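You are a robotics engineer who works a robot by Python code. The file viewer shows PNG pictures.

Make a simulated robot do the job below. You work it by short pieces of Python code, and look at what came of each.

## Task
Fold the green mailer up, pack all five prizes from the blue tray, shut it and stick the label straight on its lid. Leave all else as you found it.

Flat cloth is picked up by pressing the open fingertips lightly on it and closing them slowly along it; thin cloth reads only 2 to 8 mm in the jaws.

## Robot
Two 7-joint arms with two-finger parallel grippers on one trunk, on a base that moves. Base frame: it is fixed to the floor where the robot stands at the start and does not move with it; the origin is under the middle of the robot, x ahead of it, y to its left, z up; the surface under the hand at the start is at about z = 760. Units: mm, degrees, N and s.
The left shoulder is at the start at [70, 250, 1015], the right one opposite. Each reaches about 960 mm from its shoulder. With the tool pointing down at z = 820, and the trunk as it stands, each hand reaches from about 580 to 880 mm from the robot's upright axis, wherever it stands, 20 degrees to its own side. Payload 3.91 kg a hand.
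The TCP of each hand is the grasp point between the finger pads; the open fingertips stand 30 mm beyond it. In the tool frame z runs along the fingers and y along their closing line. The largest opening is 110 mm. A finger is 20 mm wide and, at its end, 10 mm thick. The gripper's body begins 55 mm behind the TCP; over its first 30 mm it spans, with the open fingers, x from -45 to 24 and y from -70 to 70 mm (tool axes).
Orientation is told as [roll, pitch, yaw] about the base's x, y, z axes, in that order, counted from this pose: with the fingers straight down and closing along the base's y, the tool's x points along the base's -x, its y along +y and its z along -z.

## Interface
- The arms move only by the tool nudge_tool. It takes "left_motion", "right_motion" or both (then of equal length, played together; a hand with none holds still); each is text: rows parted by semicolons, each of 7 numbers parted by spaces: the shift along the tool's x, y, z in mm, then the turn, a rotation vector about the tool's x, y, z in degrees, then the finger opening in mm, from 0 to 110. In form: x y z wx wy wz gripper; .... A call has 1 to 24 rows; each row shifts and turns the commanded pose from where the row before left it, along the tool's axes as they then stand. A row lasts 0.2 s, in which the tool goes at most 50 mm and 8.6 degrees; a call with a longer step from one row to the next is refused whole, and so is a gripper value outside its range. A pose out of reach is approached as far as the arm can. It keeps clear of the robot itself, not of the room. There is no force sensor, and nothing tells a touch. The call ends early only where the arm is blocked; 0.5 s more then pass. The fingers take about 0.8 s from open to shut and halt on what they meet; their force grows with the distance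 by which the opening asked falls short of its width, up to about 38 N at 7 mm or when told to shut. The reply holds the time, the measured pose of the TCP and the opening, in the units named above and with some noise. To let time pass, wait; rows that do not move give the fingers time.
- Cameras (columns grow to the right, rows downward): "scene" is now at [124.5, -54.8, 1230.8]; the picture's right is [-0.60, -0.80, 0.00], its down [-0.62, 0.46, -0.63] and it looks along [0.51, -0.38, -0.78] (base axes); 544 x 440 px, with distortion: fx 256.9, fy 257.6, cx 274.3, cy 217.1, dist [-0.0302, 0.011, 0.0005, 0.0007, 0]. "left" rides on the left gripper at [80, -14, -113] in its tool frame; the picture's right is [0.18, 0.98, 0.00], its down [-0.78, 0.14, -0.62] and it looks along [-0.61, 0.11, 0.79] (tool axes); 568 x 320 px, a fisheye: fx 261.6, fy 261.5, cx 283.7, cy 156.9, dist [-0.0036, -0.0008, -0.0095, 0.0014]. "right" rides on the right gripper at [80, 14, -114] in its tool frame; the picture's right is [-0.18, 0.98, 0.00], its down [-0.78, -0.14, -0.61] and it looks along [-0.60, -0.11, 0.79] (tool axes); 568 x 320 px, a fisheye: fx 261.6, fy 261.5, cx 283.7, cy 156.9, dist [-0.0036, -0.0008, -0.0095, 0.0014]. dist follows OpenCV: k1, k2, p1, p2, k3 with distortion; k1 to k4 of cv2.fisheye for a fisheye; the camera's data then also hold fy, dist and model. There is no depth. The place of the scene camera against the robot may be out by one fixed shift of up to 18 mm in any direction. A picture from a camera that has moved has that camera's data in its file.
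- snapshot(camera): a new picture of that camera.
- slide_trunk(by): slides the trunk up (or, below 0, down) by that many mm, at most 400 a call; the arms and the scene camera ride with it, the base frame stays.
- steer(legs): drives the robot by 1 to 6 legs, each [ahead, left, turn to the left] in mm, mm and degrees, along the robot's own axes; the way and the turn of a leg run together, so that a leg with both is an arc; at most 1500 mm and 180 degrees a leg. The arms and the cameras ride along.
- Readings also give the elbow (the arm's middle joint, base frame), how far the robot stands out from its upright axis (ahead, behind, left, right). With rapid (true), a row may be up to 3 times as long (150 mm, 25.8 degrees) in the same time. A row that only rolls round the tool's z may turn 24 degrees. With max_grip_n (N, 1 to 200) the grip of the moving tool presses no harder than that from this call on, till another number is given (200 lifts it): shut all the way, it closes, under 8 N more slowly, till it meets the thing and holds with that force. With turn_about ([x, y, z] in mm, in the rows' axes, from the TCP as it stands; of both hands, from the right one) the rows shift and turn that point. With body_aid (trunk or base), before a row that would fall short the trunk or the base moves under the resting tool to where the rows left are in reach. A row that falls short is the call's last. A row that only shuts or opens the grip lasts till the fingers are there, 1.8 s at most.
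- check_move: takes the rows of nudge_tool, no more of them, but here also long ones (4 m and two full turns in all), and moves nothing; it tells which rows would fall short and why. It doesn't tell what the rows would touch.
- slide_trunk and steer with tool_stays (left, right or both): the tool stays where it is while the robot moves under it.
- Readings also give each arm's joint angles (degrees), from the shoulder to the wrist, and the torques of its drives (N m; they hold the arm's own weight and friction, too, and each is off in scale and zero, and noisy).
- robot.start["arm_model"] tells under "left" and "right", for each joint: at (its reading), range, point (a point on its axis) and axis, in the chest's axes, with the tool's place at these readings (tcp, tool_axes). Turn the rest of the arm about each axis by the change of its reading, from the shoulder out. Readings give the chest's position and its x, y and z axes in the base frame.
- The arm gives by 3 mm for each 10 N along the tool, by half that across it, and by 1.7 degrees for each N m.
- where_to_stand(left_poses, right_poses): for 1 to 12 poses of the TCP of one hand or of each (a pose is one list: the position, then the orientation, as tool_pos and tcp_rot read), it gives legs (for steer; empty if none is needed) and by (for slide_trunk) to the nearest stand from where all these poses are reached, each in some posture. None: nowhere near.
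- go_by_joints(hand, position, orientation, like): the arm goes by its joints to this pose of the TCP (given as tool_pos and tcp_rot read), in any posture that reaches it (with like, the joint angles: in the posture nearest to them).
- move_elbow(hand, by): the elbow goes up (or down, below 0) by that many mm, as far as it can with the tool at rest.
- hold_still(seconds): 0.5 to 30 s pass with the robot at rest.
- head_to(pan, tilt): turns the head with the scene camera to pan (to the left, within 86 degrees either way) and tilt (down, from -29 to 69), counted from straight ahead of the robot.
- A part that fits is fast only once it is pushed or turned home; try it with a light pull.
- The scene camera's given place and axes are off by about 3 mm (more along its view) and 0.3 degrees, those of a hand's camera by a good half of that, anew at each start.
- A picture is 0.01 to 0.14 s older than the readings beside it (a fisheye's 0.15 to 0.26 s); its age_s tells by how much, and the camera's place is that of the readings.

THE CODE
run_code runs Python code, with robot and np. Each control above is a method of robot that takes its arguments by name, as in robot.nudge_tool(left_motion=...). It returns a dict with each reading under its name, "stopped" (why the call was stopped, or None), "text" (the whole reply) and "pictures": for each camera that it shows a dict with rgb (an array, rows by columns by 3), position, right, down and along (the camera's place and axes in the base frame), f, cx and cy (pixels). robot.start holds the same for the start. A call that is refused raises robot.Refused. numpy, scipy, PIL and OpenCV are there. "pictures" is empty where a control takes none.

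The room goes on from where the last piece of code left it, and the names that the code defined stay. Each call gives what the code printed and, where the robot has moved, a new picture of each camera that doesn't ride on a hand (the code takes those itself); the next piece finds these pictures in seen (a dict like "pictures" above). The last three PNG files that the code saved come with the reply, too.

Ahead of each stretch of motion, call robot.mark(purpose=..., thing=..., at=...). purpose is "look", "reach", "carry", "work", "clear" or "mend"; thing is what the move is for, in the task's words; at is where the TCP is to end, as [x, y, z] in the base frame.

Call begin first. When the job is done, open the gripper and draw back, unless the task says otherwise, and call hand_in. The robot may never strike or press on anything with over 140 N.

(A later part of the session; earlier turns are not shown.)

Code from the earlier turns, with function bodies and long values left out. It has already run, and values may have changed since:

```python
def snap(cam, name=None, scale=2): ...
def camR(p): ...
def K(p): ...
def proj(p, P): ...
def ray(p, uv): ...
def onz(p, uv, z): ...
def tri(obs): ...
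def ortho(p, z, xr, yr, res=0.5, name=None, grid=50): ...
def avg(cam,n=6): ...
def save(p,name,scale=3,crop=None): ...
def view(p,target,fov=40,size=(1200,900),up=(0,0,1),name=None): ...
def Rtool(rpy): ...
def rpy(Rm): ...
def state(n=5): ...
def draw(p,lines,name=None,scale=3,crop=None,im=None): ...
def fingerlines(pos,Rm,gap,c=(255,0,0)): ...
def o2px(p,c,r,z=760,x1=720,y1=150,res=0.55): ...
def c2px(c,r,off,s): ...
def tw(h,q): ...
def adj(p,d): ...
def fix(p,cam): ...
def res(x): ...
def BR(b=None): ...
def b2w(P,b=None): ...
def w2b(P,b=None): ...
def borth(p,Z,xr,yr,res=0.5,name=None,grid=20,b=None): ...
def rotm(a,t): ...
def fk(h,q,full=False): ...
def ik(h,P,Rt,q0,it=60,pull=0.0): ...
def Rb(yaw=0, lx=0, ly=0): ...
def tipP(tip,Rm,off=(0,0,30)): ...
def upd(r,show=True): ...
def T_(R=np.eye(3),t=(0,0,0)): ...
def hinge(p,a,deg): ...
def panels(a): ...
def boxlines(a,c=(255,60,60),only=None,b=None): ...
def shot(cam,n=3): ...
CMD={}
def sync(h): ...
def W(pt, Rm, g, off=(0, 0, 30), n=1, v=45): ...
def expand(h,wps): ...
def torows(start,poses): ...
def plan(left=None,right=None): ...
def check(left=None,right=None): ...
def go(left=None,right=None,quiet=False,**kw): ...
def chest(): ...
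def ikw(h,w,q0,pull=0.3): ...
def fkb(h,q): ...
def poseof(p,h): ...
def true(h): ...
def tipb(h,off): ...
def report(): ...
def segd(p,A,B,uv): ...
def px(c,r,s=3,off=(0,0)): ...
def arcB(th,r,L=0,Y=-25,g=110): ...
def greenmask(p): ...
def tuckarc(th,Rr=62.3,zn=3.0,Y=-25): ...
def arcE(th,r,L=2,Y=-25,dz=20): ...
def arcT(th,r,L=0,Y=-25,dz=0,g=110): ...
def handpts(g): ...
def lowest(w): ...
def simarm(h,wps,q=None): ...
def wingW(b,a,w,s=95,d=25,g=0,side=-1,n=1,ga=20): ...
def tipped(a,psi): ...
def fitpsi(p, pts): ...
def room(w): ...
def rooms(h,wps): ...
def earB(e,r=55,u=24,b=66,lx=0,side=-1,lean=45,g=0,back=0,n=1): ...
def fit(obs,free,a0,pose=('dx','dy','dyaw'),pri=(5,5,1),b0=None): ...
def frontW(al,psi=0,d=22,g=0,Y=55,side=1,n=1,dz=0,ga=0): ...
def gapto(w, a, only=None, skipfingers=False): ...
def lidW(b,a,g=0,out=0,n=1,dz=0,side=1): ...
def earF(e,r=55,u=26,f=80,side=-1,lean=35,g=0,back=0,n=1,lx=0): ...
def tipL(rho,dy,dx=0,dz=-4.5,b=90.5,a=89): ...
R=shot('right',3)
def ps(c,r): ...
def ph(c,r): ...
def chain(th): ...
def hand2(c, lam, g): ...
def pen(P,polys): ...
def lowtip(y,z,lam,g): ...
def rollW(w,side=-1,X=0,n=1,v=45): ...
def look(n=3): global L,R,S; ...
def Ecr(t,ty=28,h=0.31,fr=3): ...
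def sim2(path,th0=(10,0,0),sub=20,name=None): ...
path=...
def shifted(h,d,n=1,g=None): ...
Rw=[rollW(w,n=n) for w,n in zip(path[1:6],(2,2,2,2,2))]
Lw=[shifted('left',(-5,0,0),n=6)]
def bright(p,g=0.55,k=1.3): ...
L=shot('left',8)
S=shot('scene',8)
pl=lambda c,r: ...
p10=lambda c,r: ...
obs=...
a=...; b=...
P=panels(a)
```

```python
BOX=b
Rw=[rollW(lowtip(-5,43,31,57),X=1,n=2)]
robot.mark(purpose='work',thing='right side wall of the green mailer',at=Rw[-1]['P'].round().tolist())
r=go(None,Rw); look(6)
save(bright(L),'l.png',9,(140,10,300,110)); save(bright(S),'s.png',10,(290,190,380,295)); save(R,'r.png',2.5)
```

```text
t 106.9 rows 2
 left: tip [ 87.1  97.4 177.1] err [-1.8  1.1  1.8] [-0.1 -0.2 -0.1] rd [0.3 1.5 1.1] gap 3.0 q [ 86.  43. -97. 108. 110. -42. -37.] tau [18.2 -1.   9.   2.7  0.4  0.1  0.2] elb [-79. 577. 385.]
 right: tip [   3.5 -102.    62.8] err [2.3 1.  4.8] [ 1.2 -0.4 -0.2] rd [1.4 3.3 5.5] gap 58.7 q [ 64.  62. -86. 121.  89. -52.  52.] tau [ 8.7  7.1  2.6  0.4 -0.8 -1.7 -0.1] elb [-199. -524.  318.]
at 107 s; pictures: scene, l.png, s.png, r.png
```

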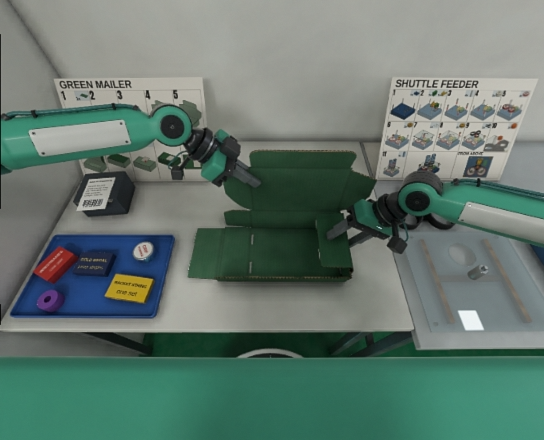

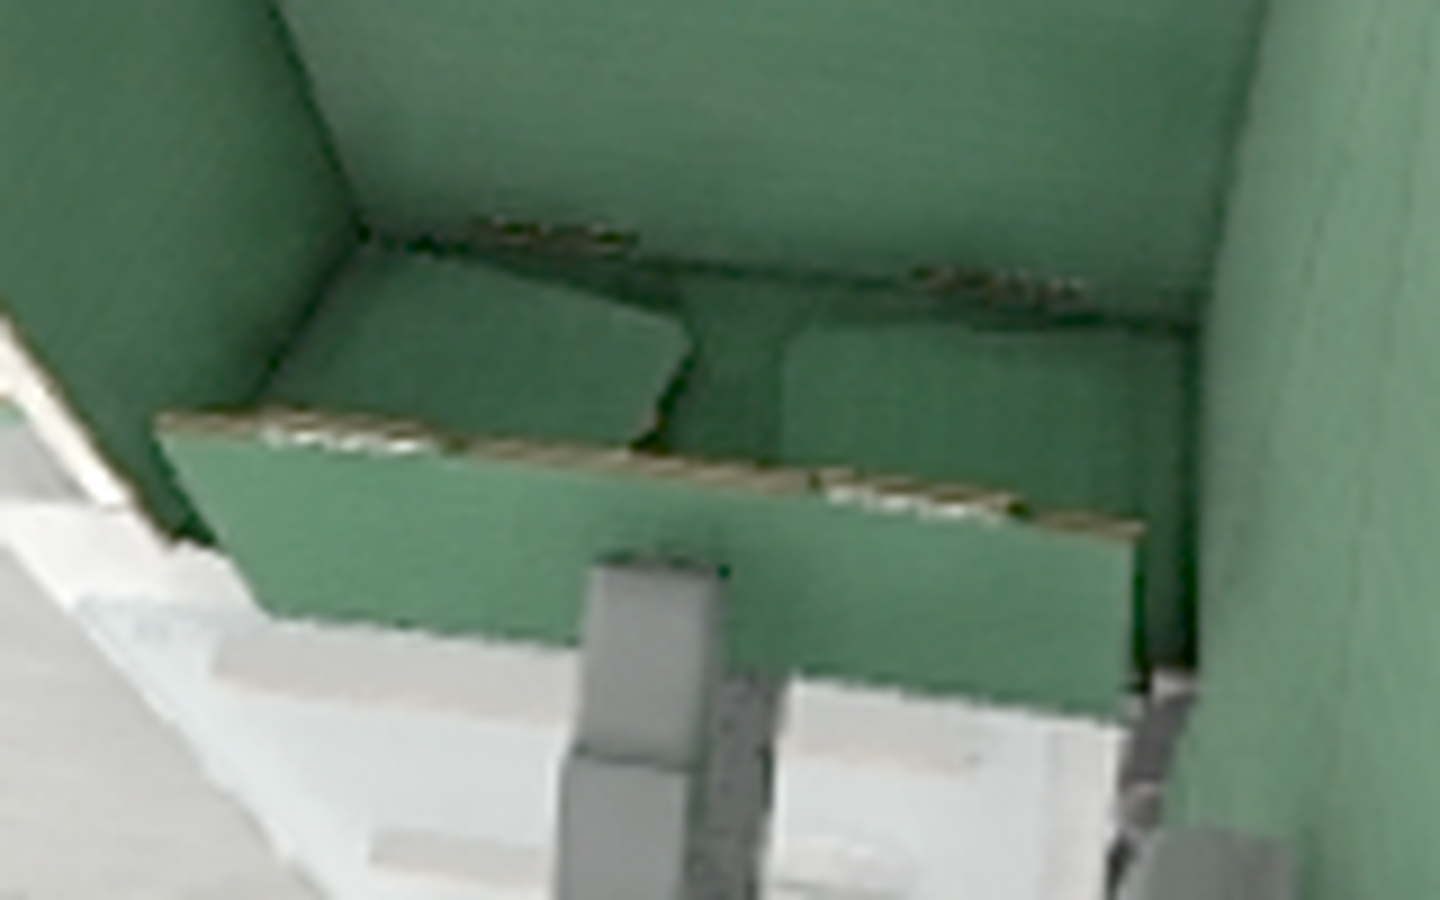

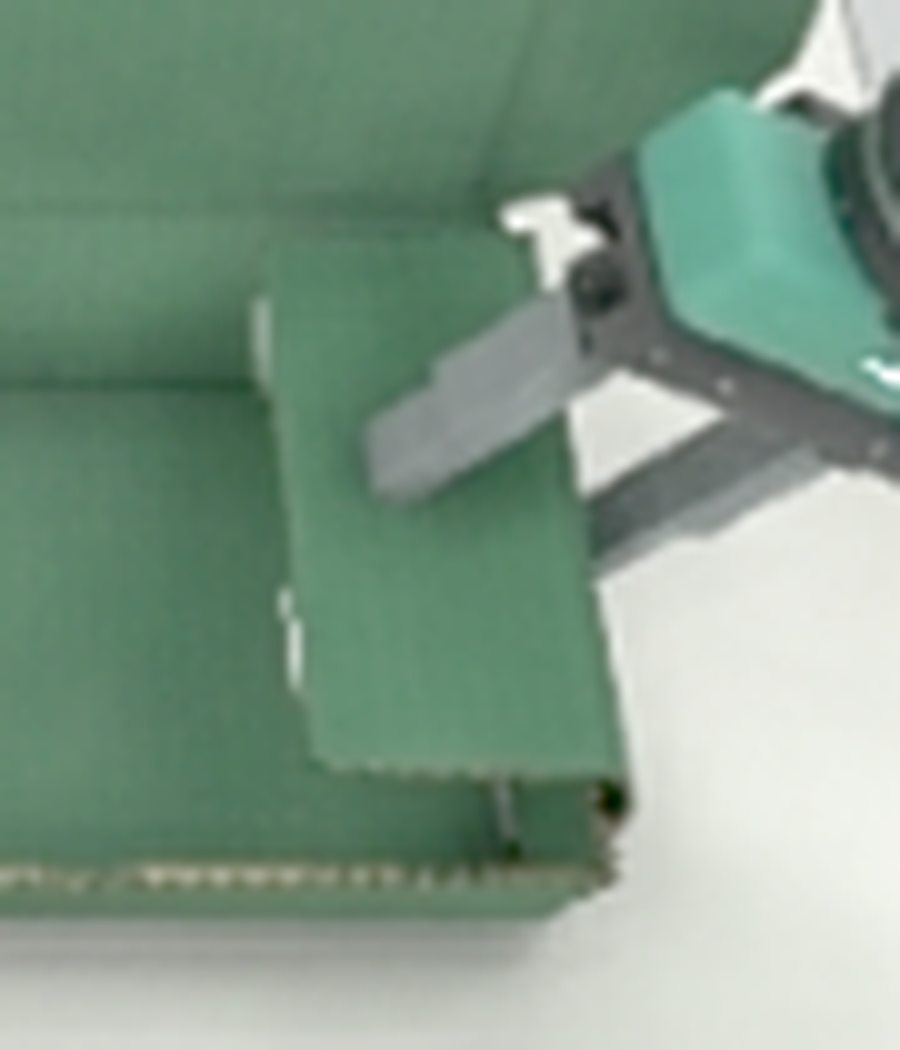

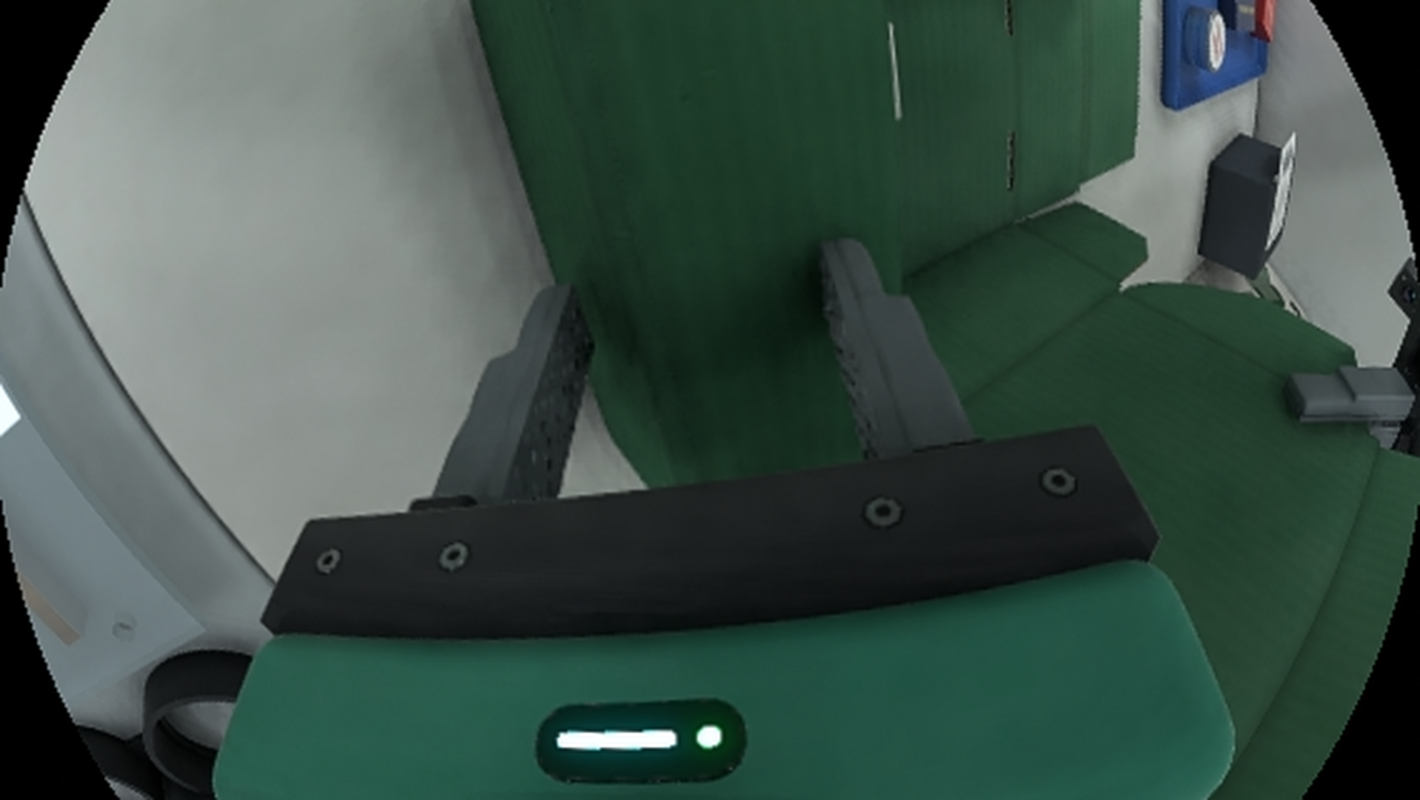

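```python
def twoW(Lc,U,side=-1,n=1,v=45):
    # Lc, U: (X, y' inward of the side crease, Z) of the outer and of the inner finger's pad tip
    f=lambda p:np.array([p[0],side*(123-p[1]),p[2]],float); A,B=f(Lc),f(U); d=B-A; g=np.linalg.norm(d)
    ey=-side*d/g; h=np.array([ey[0],ey[1],0]); h/=np.linalg.norm(h); ex=np.array([-h[1],h[0],0]); ez=np.cross(ex,ey)
    return W((A+B)/2,np.stack([ex,ey,ez],1),g,n=n,v=v)
Rw=[twoW((0,-10,50),(0,45,85)),twoW((-60,-22,48),(-28,45,86)),twoW((-103,-18,47),(-40,47,86)),twoW((-107,4,47),(-39,52,86)),twoW((-84,5,47),(-26,51,84),n=3)]
print(np.round(BR().T@Rw[0]['R'],2),np.round(Rb(0,0,-32.5),2))
check(None,Rw); rooms('right',Rw)
A0=dict(a,oR=89,eFR=92,eBR=90,lid=4,tuck=18,wR=4)
for p,o in zip(expand('right',Rw),simarm('right',Rw)): print(o[1],round(p['g']),gapto(p,A0,only=['lid','tuck','wR','front','oR','eFR']))
```

```text
[[-1.    0.    0.  ]
 [ 0.    0.84  0.54]
 [ 0.    0.54 -0.84]] [[-1.    0.    0.  ]
 [ 0.    0.84  0.54]
 [ 0.    0.54 -0.84]]
13 rows: right hand would fall short: row 10 (row 10: joint 4 at its end (1 is at the shoulder); short by 6.0 mm and 4.0 degrees; another posture of the arm reaches the last pose; with body_aid the robot looks for a place from which the rows are in reach)
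right 13 rows, least clearance {'table': 45, 'wall': 414, 'poster': 250, 'own': 319}
[ 65.  64. -86. 121.  91. -53.  51.] 65 {'eFR': 17, 'wR': 37, 'oR': 9}
[ 64.  65. -87. 125.  84. -52.  62.] 70 {'eFR': 18, 'oR': 12}
[ 64.  66. -87. 129.  77. -51.  74.] 74 {'eFR': 20, 'oR': 14}
[ 63.  67. -88. 132.  70. -52.  85.] 79 {'front': 42, 'eFR': 21, 'oR': 16}
[ 62.  68. -88. 136.  62. -54.  97.] 83 {'front': 31, 'eFR': 21, 'oR': 17}
[ 61.  67. -88. 138.  57. -57. 107.] 88 {'front': 21, 'eFR': 19, 'oR': 15}
[ 60.  66. -87. 141.  52. -61. 117.] 94 {'front': 17, 'eFR': 17, 'oR': 20}
[ 59.  65. -87. 143.  48. -66. 127.] 99 {'front': 22, 'eFR': 22, 'oR': 28}
[ 57.  63. -87. 144.  43. -69. 135.] 95 {'front': 16, 'eFR': 16, 'oR': 23}
[ 56.  61. -86. 144.  39. -72. 142.] 92 {'front': 11, 'eFR': 11, 'oR': 21}
[ 56.  61. -86. 144.  40. -71. 141.] 89 {'front': 5, 'eFR': 5, 'oR': 14}
[ 56.  61. -86. 143.  40. -69. 139.] 86 {'front': 1, 'eFR': 1, 'oR': 6}
[ 57.  62. -86. 142.  41. -68. 137.] 83 {'front': 0, 'eFR': 0, 'oR': 2}
at 107 s; pictures: scene
```

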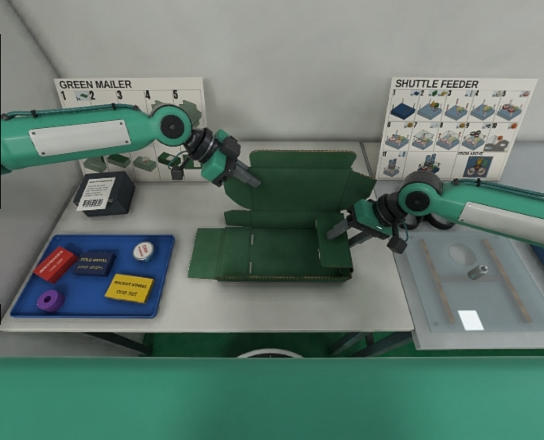

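```python
def twoW(Lc,U,side=-1,n=1,v=45,tw=0):
    f=lambda p:np.array([p[0],side*(123-p[1]),p[2]],float); A,B=f(Lc),f(U); d=B-A; g=np.linalg.norm(d)
    ey=-side*d/g; h=np.array([ey[0],ey[1],0]); h/=np.linalg.norm(h); ex=np.array([-h[1],h[0],0]); ez=np.cross(ex,ey)
    return W((A+B)/2,np.stack([ex,ey,ez],1)@rotm([0,1,0],np.radians(tw)),g,n=n,v=v)
Rw=[twoW((0,-10,50),(0,45,85)),twoW((-60,-22,48),(-28,45,86),tw=4),twoW((-103,-18,48),(-40,47,86),tw=8),twoW((-107,4,49),(-39,52,86),tw=10),twoW((-84,5,48),(-26,51,84),n=3,tw=8)]
print(np.round(-BR().T@Rw[3]['R'][:,2],2))
check(None,Rw); rooms('right',Rw)
for p,o in zip(expand('right',Rw),simarm('right',Rw)): print(o[1],round(p['g']),gapto(p,A0,only=['lid','tuck','wR','front','oR','eFR']))
```

```text
[-0.23 -0.37  0.9 ]
12 rows: every row is in reach
right 12 rows, least clearance {'table': 44, 'wall': 414, 'poster': 250, 'own': 320}
[ 65.  64. -86. 121.  91. -53.  51.] 65 {'eFR': 17, 'wR': 37, 'oR': 9}
[ 65.  65. -87. 126.  84. -52.  64.] 71 {'eFR': 19, 'oR': 13}
[ 64.  67. -88. 130.  77. -52.  78.] 77 {'eFR': 21, 'oR': 15}
[ 63.  68. -88. 134.  70. -53.  91.] 83 {'front': 31, 'eFR': 22, 'oR': 17}
[ 62.  68. -88. 136.  66. -55. 100.] 88 {'front': 22, 'eFR': 20, 'oR': 16}
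[ 62.  68. -88. 137.  63. -57. 109.] 93 {'front': 18, 'eFR': 18, 'oR': 21}
[ 61.  67. -87. 139.  60. -59. 118.] 98 {'front': 22, 'eFR': 22, 'oR': 28}
[ 60.  66. -87. 140.  57. -59. 125.] 95 {'front': 16, 'eFR': 16, 'oR': 23}
[ 58.  65. -87. 141.  53. -60. 133.] 91 {'front': 10, 'eFR': 10, 'oR': 21}
[ 59.  65. -87. 141.  53. -60. 131.] 88 {'front': 4, 'eFR': 4, 'oR': 13}
[ 59.  65. -87. 140.  53. -59. 130.] 85 {'front': 0, 'eFR': 1, 'oR': 6}
[ 59.  65. -87. 139.  52. -59. 129.] 82 {'front': 0, 'eFR': 1, 'oR': 2}
at 107 s; pictures: scene
```

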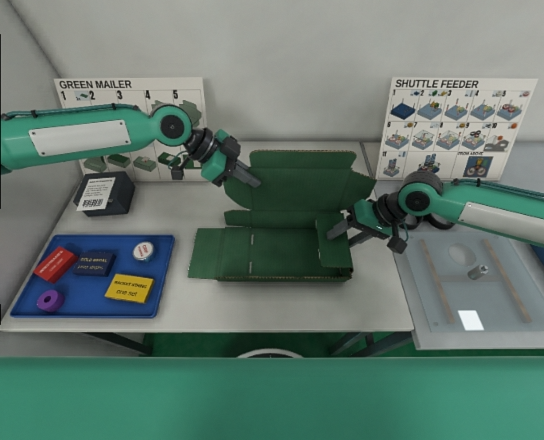

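```python
robot.mark(purpose='work',thing='front wall and right side wall of the green mailer',at=Rw[-1]['P'].round().tolist())
r=go(None,Rw); look(6)
save(bright(L),'l.png',9,(140,10,300,110)); save(bright(S),'s.png',8,(270,180,400,305)); save(R,'r.png',2.5)
```

```text
t 109.7 rows 12
 left: tip [ 87.8  96.8 176.4] err [-1.1  0.5  1.2] [-0.1 -0.2 -0. ] rd [0.  1.6 0.7] gap 3.0 q [ 87.  43. -98. 109. 110. -42. -37.] tau [18.8 -0.9  8.4  2.5  0.2 -0.2  0.1] elb [-79. 578. 386.]
 right: tip [-55.2 -99.   67.3] err [-0.1 -4.   1.3] [ 0.1  0.3 -0.2] rd [0.2 0.2 0.1] gap 82.2 q [ 59.  64. -87. 139.  52. -59. 130.] tau [12.   4.7  6.5  3.2 -0.3  0.4 -0.1] elb [-216. -529.  307.]
at 110 s; pictures: scene, l.png, s.png, r.png
```

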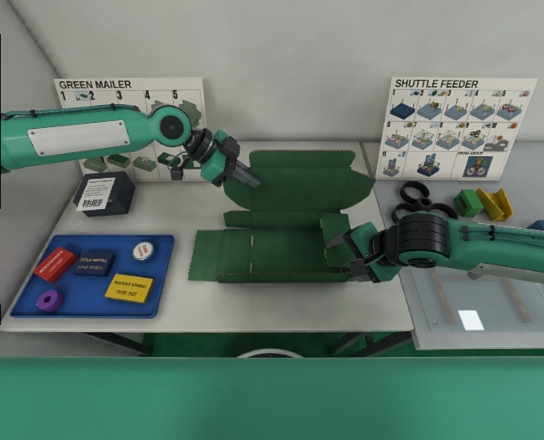

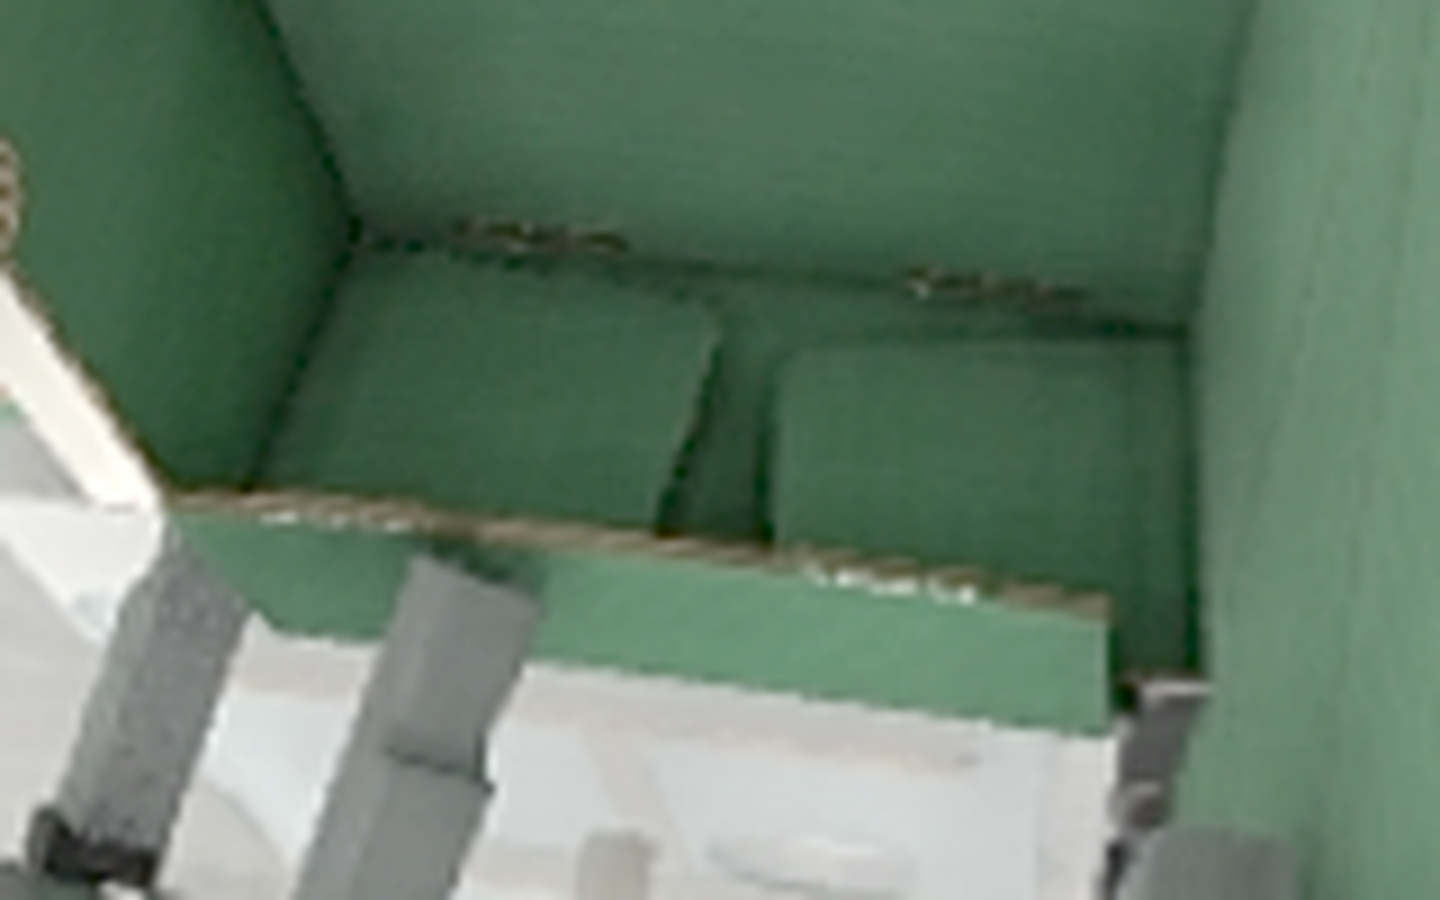

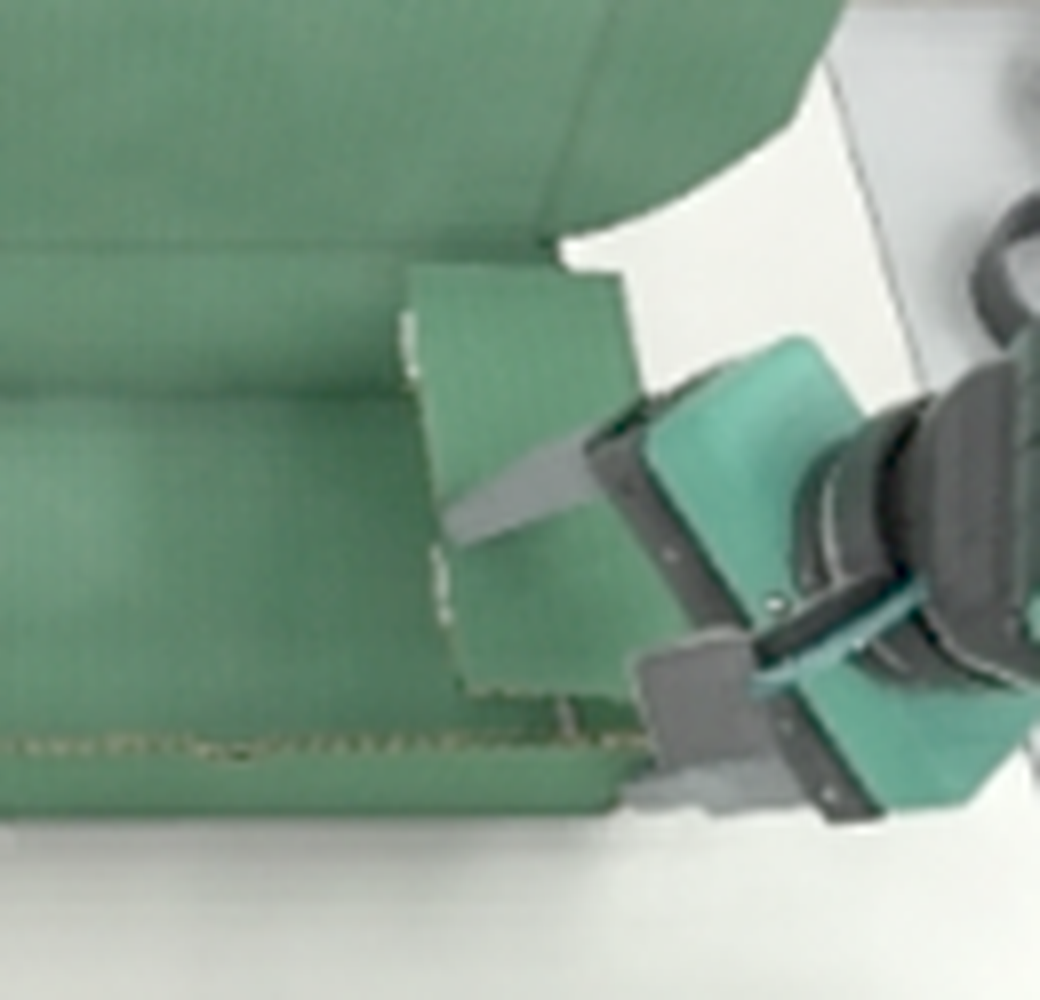

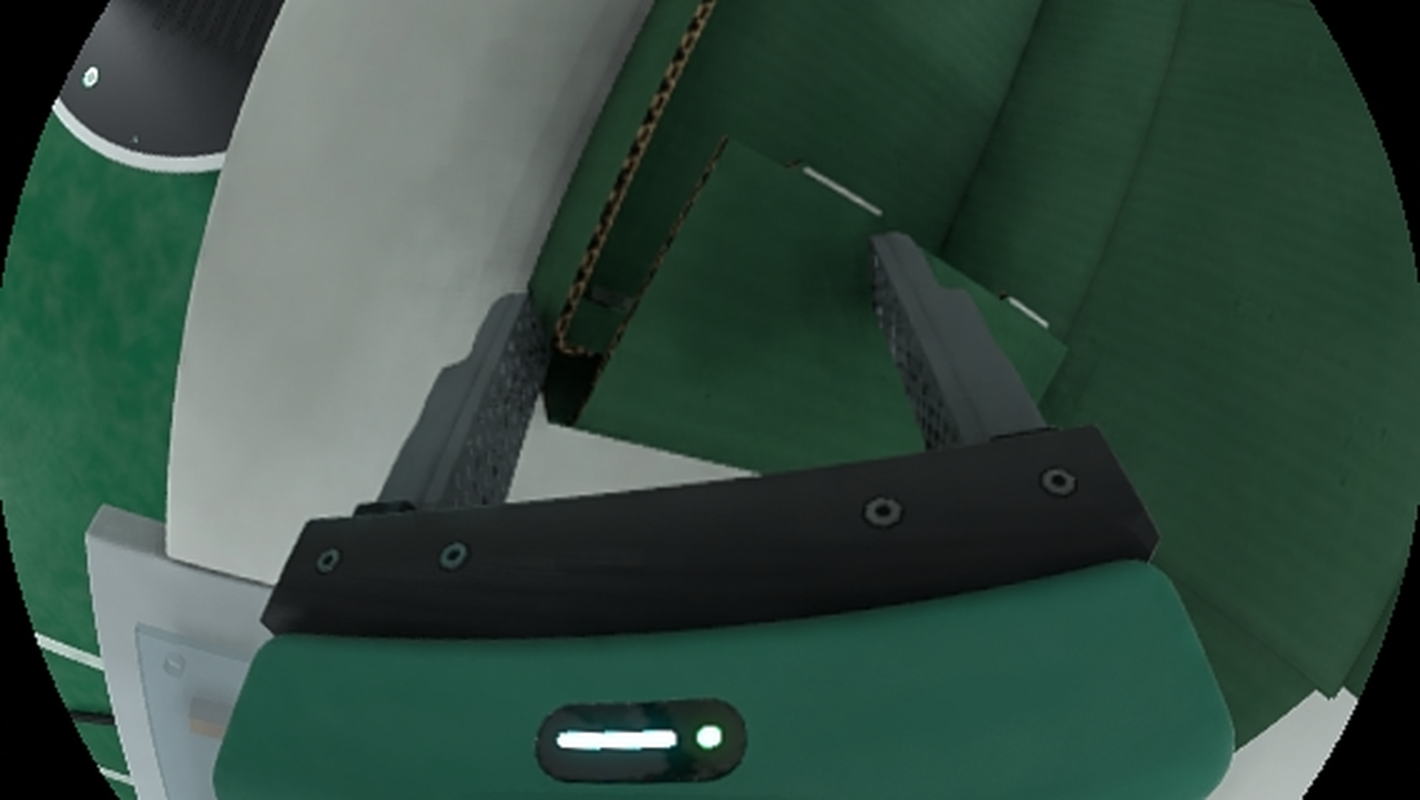

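```python
p8=lambda c,r: px(c,r,8,(270,180))
save(S,'s.png',4,(110,40,470,340))
obs=[(L,'iR',3,pl(160,500)),(L,'iR',2,pl(1108,603)),(L,'eFR',1,pl(722,305)),(L,'eBR',1,pl(772,355)),(L,'base',0,pl(358,228)),
(S,'iR',3,p8(468,692)),(S,'iR',2,p8(410,263)),(S,'base',0,p8(617,812)),(S,'base',(0,3),p8(100,815)),(S,'front',(1,2),p8(400,746)),(S,'front',(1,2),p8(60,745)),(S,'back',1,p8(560,243)),(S,'base',(1,2),p8(150,398)),(S,'iR',1,p8(622,273)),
(R,'iR',3,ph(726,138)),(R,'iR',2,ph(1067,346)),(R,'front',1,ph(560,347)),(R,'front',(1,2),ph(680,60)),(R,'oR',3,ph(548,422)),(R,'iR',0,ph(582,422)),(R,'base',(0,3),ph(620,70)),(R,'base',(1,2),ph(1000,100)),(R,'back',(1,2),ph(1160,110))]
a,b=fit(obs,['oR','sR','iR','front','back','eFR','eBR'],dict(oR=80,sR=45,iR=40,front=84,back=85,eFR=85,eBR=85),pose=('dx','dy','dyaw'),pri=(10,3,2))
draw(bright(R),boxlines(a,b=b,only=['base','front','back','oR','sR','iR','eFR','eBR'])+fingerlines(*true('right'),82.2,(255,255,0)),'r.png',5,(150,20,450,220))
P=panels(a); print({k:P[k].round(0) for k in('eBR','eFR','sR','iR')})
def pads(h,g,b=None):
    P_,R_=true(h); return [w2b(P_+R_@[x,s*g/2,30],b).round(1) for s in(-1,1) for x in(-10,10)]
print(pads('right',82.2,b))
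```

```text
{'oR': 78.1, 'sR': 45.4, 'iR': 50.9, 'front': 85.8, 'back': 77.5, 'eFR': 94.6, 'eBR': 94.9, 'dx': -3.4, 'dy': -0.5, 'dyaw': 1.1} res [ 2.4  1.6  1.5  2.6  2.2 -0.7  3.5  0.1  2.9  2.2  0.4 -0.9 -0.1  0.2 -0.7  0.   0.7 -0.6  0.2  0.2 -1.3 -0.7 -0.7 -0.7 -1.6  0.1 -1.1 -1.  -0.7 -0.5 -0.2
  0.2 -1.3 -2.3 -1.6 -0.1 -0.1  1.4]
{'eBR': array([[  80., -120.,    3.],
       [   8., -114.,   20.],
       [  19., -114.,   71.],
       [  44., -116.,   76.],
       [  94., -120.,   69.]]), 'eFR': array([[ -79., -120.,    3.],
       [  -6., -114.,    9.],
       [  -9., -114.,   60.],
       [ -33., -116.,   71.],
       [ -84., -120.,   70.]]), 'sR': array([[ -76., -138.,   71.],
       [  76., -138.,   71.],
       [  76., -134.,   78.],
       [ -76., -134.,   78.]]), 'iR': array([[ -76., -134.,   78.],
       [  76., -134.,   78.],
       [  73.,  -64.,   85.],
       [ -73.,  -64.,   85.]])}
[array([ -76.8, -127.2,   48.1]), array([ -89.7, -112.1,   50.7]), array([-17.6, -82.7,  83.9]), array([-30.5, -67.6,  86.5])]
at 110 s; pictures: s.png, r.png
```

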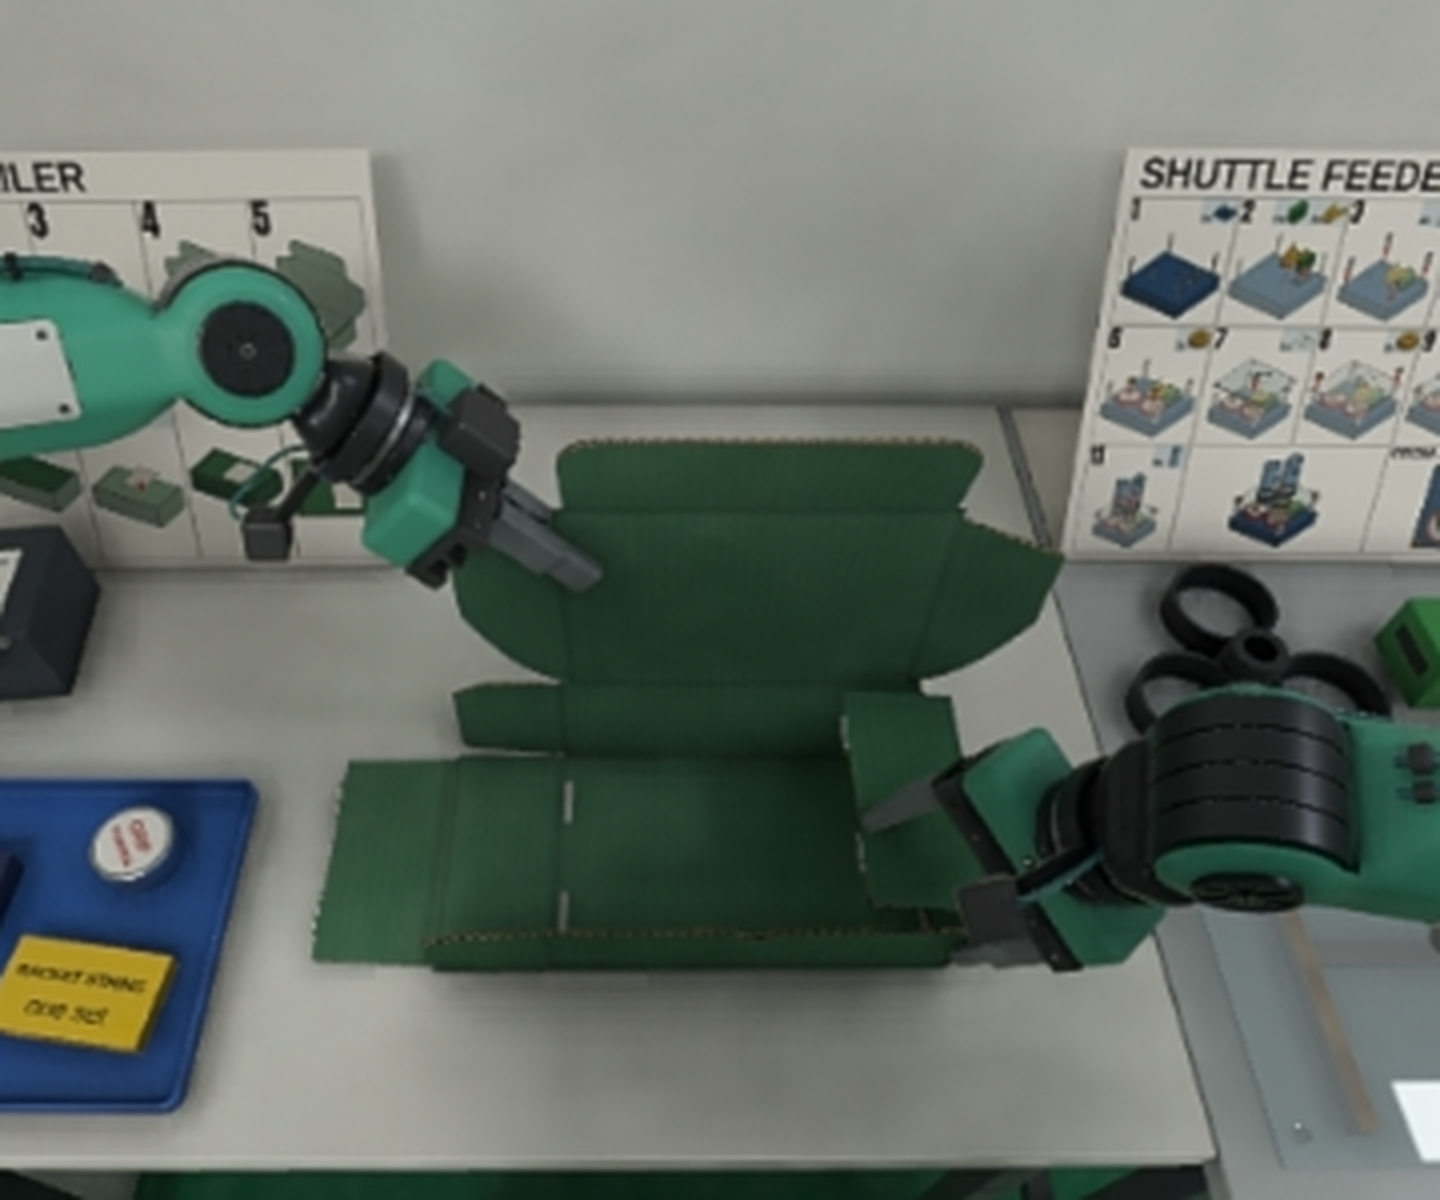

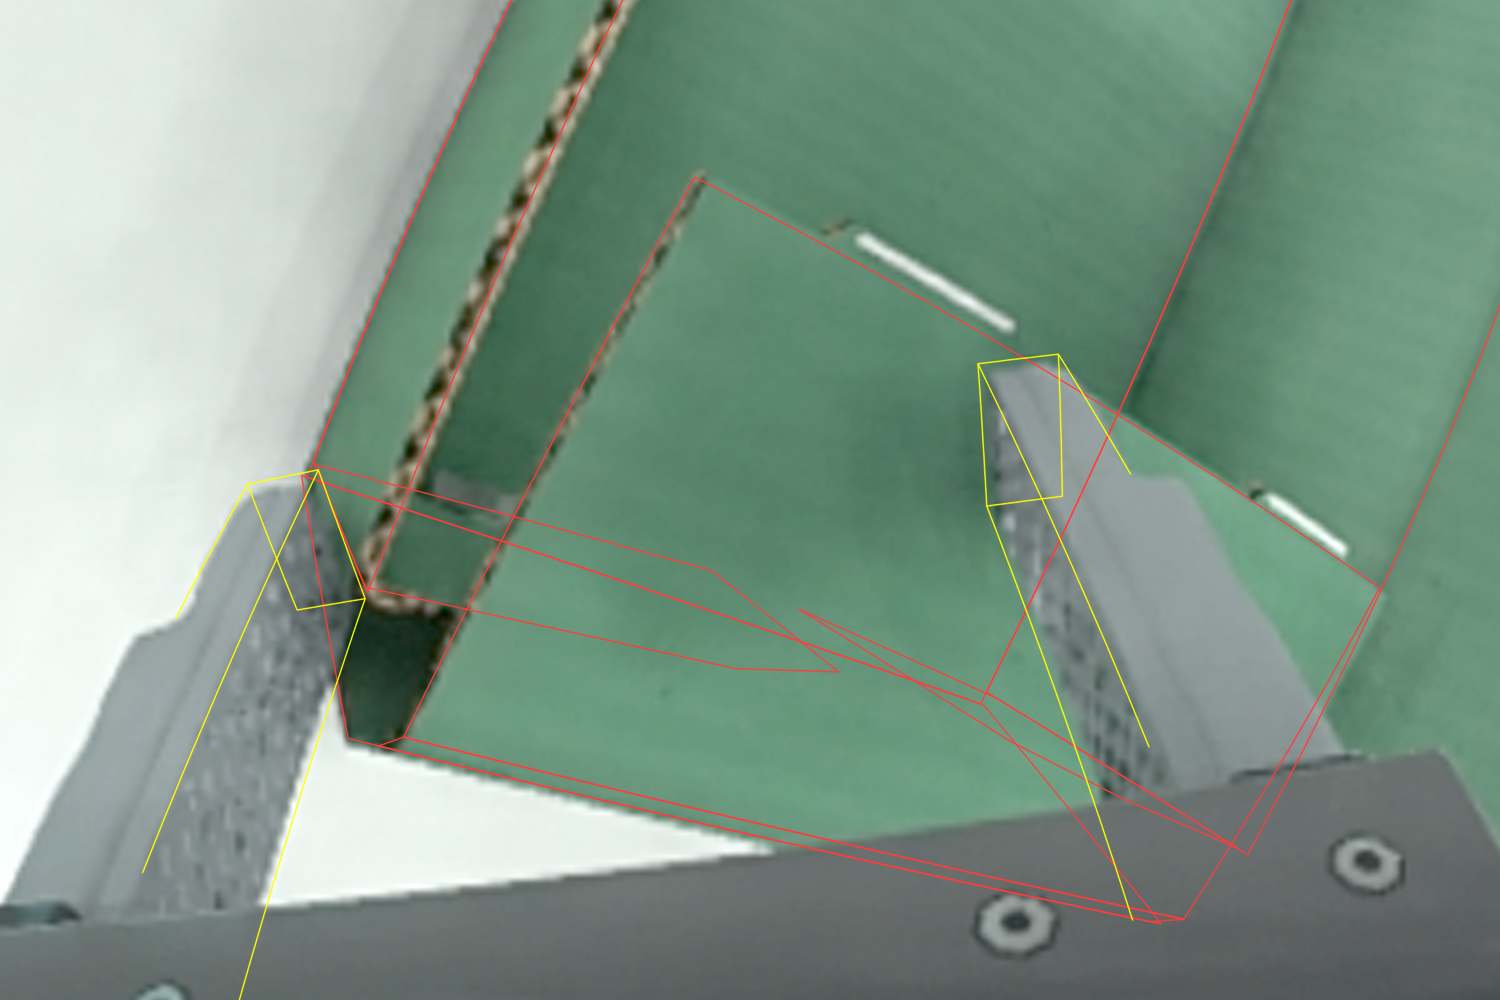

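```python
obs+=[(S,'slot',3,ps(570,782)),(S,'slot',2,ps(568,822)),(S,'slot',1,ps(564,892)),(S,'iL',2,ps(349,761)),(S,'iL',3,ps(313,961))]
a,b=fit(obs,['oR','sR','iR','front','back','eFR','eBR'],a,pose=('dx','dy','dyaw'),pri=(10,3,2)); BOX=b
print(pads('right',82.2)); print(w2b(CMD['left']['P']+CMD['left']['R']@[0,0,30]))
def cornW(Cl,Cu,side=-1,n=1,tw=0,v=45):
    # as twoW, but the points are the pads' corners on the side nearest the side wall
    w=twoW(Cl,Cu,side,n,v,tw); ex=w['R'][:,0]; s=np.sign((BR().T@ex)[1]*-side); w['P']=w['P']+10*s*ex; return w
def cmdpads(w): return [w2b(w['P']+w['R']@[x,s*w['g']/2,30]).round(1) for s in(-1,1) for x in(-10,10)]
print(cmdpads(CMD['right']))
Rw=[cornW((-81.5,3,48),(-17,48,84),tw=7,n=1),cornW((-80.5,12,48),(-17,56,80),tw=6,n=2)]
Lw=[shifted('left',(-10,0,0),n=3)]
for w in Rw: print(cmdpads(w))
R2w=[cornW((-80.5,12,46),(-17,54,59),tw=4,n=2),cornW((-80.5,11,37),(-17,43,38.5),tw=2,n=2),cornW((-80.5,6,25),(-17,25,25),tw=0,n=2),cornW((-80.5,0,20),(-17,9.6,20),tw=-3,n=2)]
check(Lw,Rw+R2w)
for p,o in zip(expand('right',Rw+R2w),simarm('right',Rw+R2w)): print(o[1],round(p['g']),gapto(p,dict(A0,back=89,front=89),only=['lid','tuck','wR','front','oR','eFR']))
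```

```text
{'oR': 78.0, 'sR': 45.7, 'iR': 50.9, 'front': 85.7, 'back': 77.6, 'eFR': 94.6, 'eBR': 94.6, 'dx': -3.2, 'dy': -0.4, 'dyaw': 1.0} res [ 2.5  1.5  1.7  2.6  2.2 -0.7  3.5  0.   2.9  2.1  0.4 -1.  -0.   0.2 -0.8  0.   0.5 -0.6  0.1  0.3 -1.2 -0.8 -0.6 -0.7 -1.5  0.1 -1.2 -0.7 -0.7 -1.  -0.3
  0.2 -1.5 -2.3 -1.7 -0.3 -0.3  1.3  0.3  0.1  0.4  0.2  0.8  0.2  0.5  1.3  0.6  0.7]
[array([ -76.8, -127.4,   48.1]), array([ -89.7, -112.4,   50.7]), array([-17.7, -82.8,  83.9]), array([-30.7, -67.8,  86.5])]
[ 93.68  95.19 175.18]
[array([ -76.4, -123.6,   46.7]), array([ -89.4, -108.6,   49.3]), array([-17.6, -78.7,  82.7]), array([-30.6, -63.7,  85.3])]
[array([ -81.5, -120. ,   48. ]), array([ -93.7, -104.3,   50.2]), array([-17., -75.,  84.]), array([-29.2, -59.3,  86.2])]
[array([ -80.5, -111. ,   48. ]), array([-92.5, -95.1,  49.9]), array([-17., -67.,  80.]), array([-29. , -51.1,  81.9])]
11 rows: every row is in reach
[ 59.  63. -87. 140.  50. -63. 134.] 86 {'front': 2, 'eFR': 2, 'oR': 4}
[ 60.  61. -87. 140.  50. -65. 135.] 85 {'front': 1, 'eFR': 4, 'oR': 6}
[ 60.  60. -87. 139.  51. -67. 137.] 84 {'front': 1, 'eFR': 6, 'oR': 9}
[ 62.  56. -87. 137.  56. -73. 137.] 80 {'front': 1, 'eFR': 6, 'oR': 9}
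[ 64.  52. -88. 134.  61. -78. 138.] 77 {'front': 1, 'eFR': 6, 'oR': 10}
[ 64.  50. -88. 132.  63. -82. 141.] 74 {'front': 1, 'eFR': 6, 'oR': 10}
[ 64.  48. -88. 129.  66. -85. 144.] 71 {'front': 0, 'tuck': 44, 'eFR': 6, 'oR': 10}
[ 62.  48. -87. 129.  65. -86. 148.] 69 {'front': 1, 'eFR': 5, 'oR': 9}
[ 60.  48. -85. 128.  63. -88. 152.] 66 {'front': 0, 'eFR': 3, 'oR': 6}
[ 57.  48. -83. 128.  62. -91. 156.] 65 {'front': 1, 'eFR': 1, 'oR': 3}
[ 53.  47. -79. 128.  60. -94. 158.] 64 {'front': 1, 'eFR': 1, 'oR': 1}
at 110 s; pictures: scene
```

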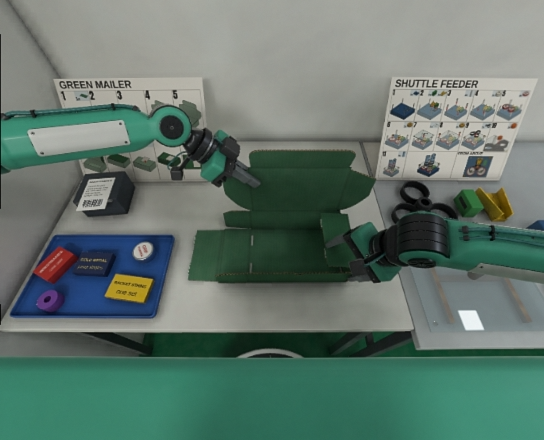

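```python
Rw=[cornW((-81.5,3,48),(-17,48,83),tw=7,n=1),cornW((-80.5,14,48),(-17,58,78),tw=6,n=2)]
Lw=[shifted('left',(-12,0,0),n=3)]
robot.mark(purpose='work',thing='right side wall of the green mailer',at=Rw[-1]['P'].round().tolist())
r=go(Lw,Rw); look(6)
save(bright(L),'l.png',9,(140,10,300,110)); save(S,'s.png',4,(110,40,470,340)); save(R,'r.png',2.5)
```

```text
t 110.7 rows 3
 left: tip [ 82.   97.  176.5] err [0.3 1.9 1.3] [-0.1 -0.5 -0.5] rd [1.5 1.7 2.8] gap 2.8 q [ 87.  44. -98. 111. 109. -42. -36.] tau [15.  -1.   8.1  4.2  1.1  0.3  0.1] elb [-71. 584. 390.]
 right: tip [-54.  -83.5  64.6] err [ 0.7 -4.3  0.7] [-0.3  0.  -0.2] rd [ 1.1 -1.6  0.2] gap 83.4 q [ 60.  58. -87. 139.  51. -68. 137.] tau [12.5  2.1  7.6  3.6 -0.5  1.3  0.1] elb [-190. -504.  295.]
at 111 s; pictures: scene, l.png, s.png, r.png
```

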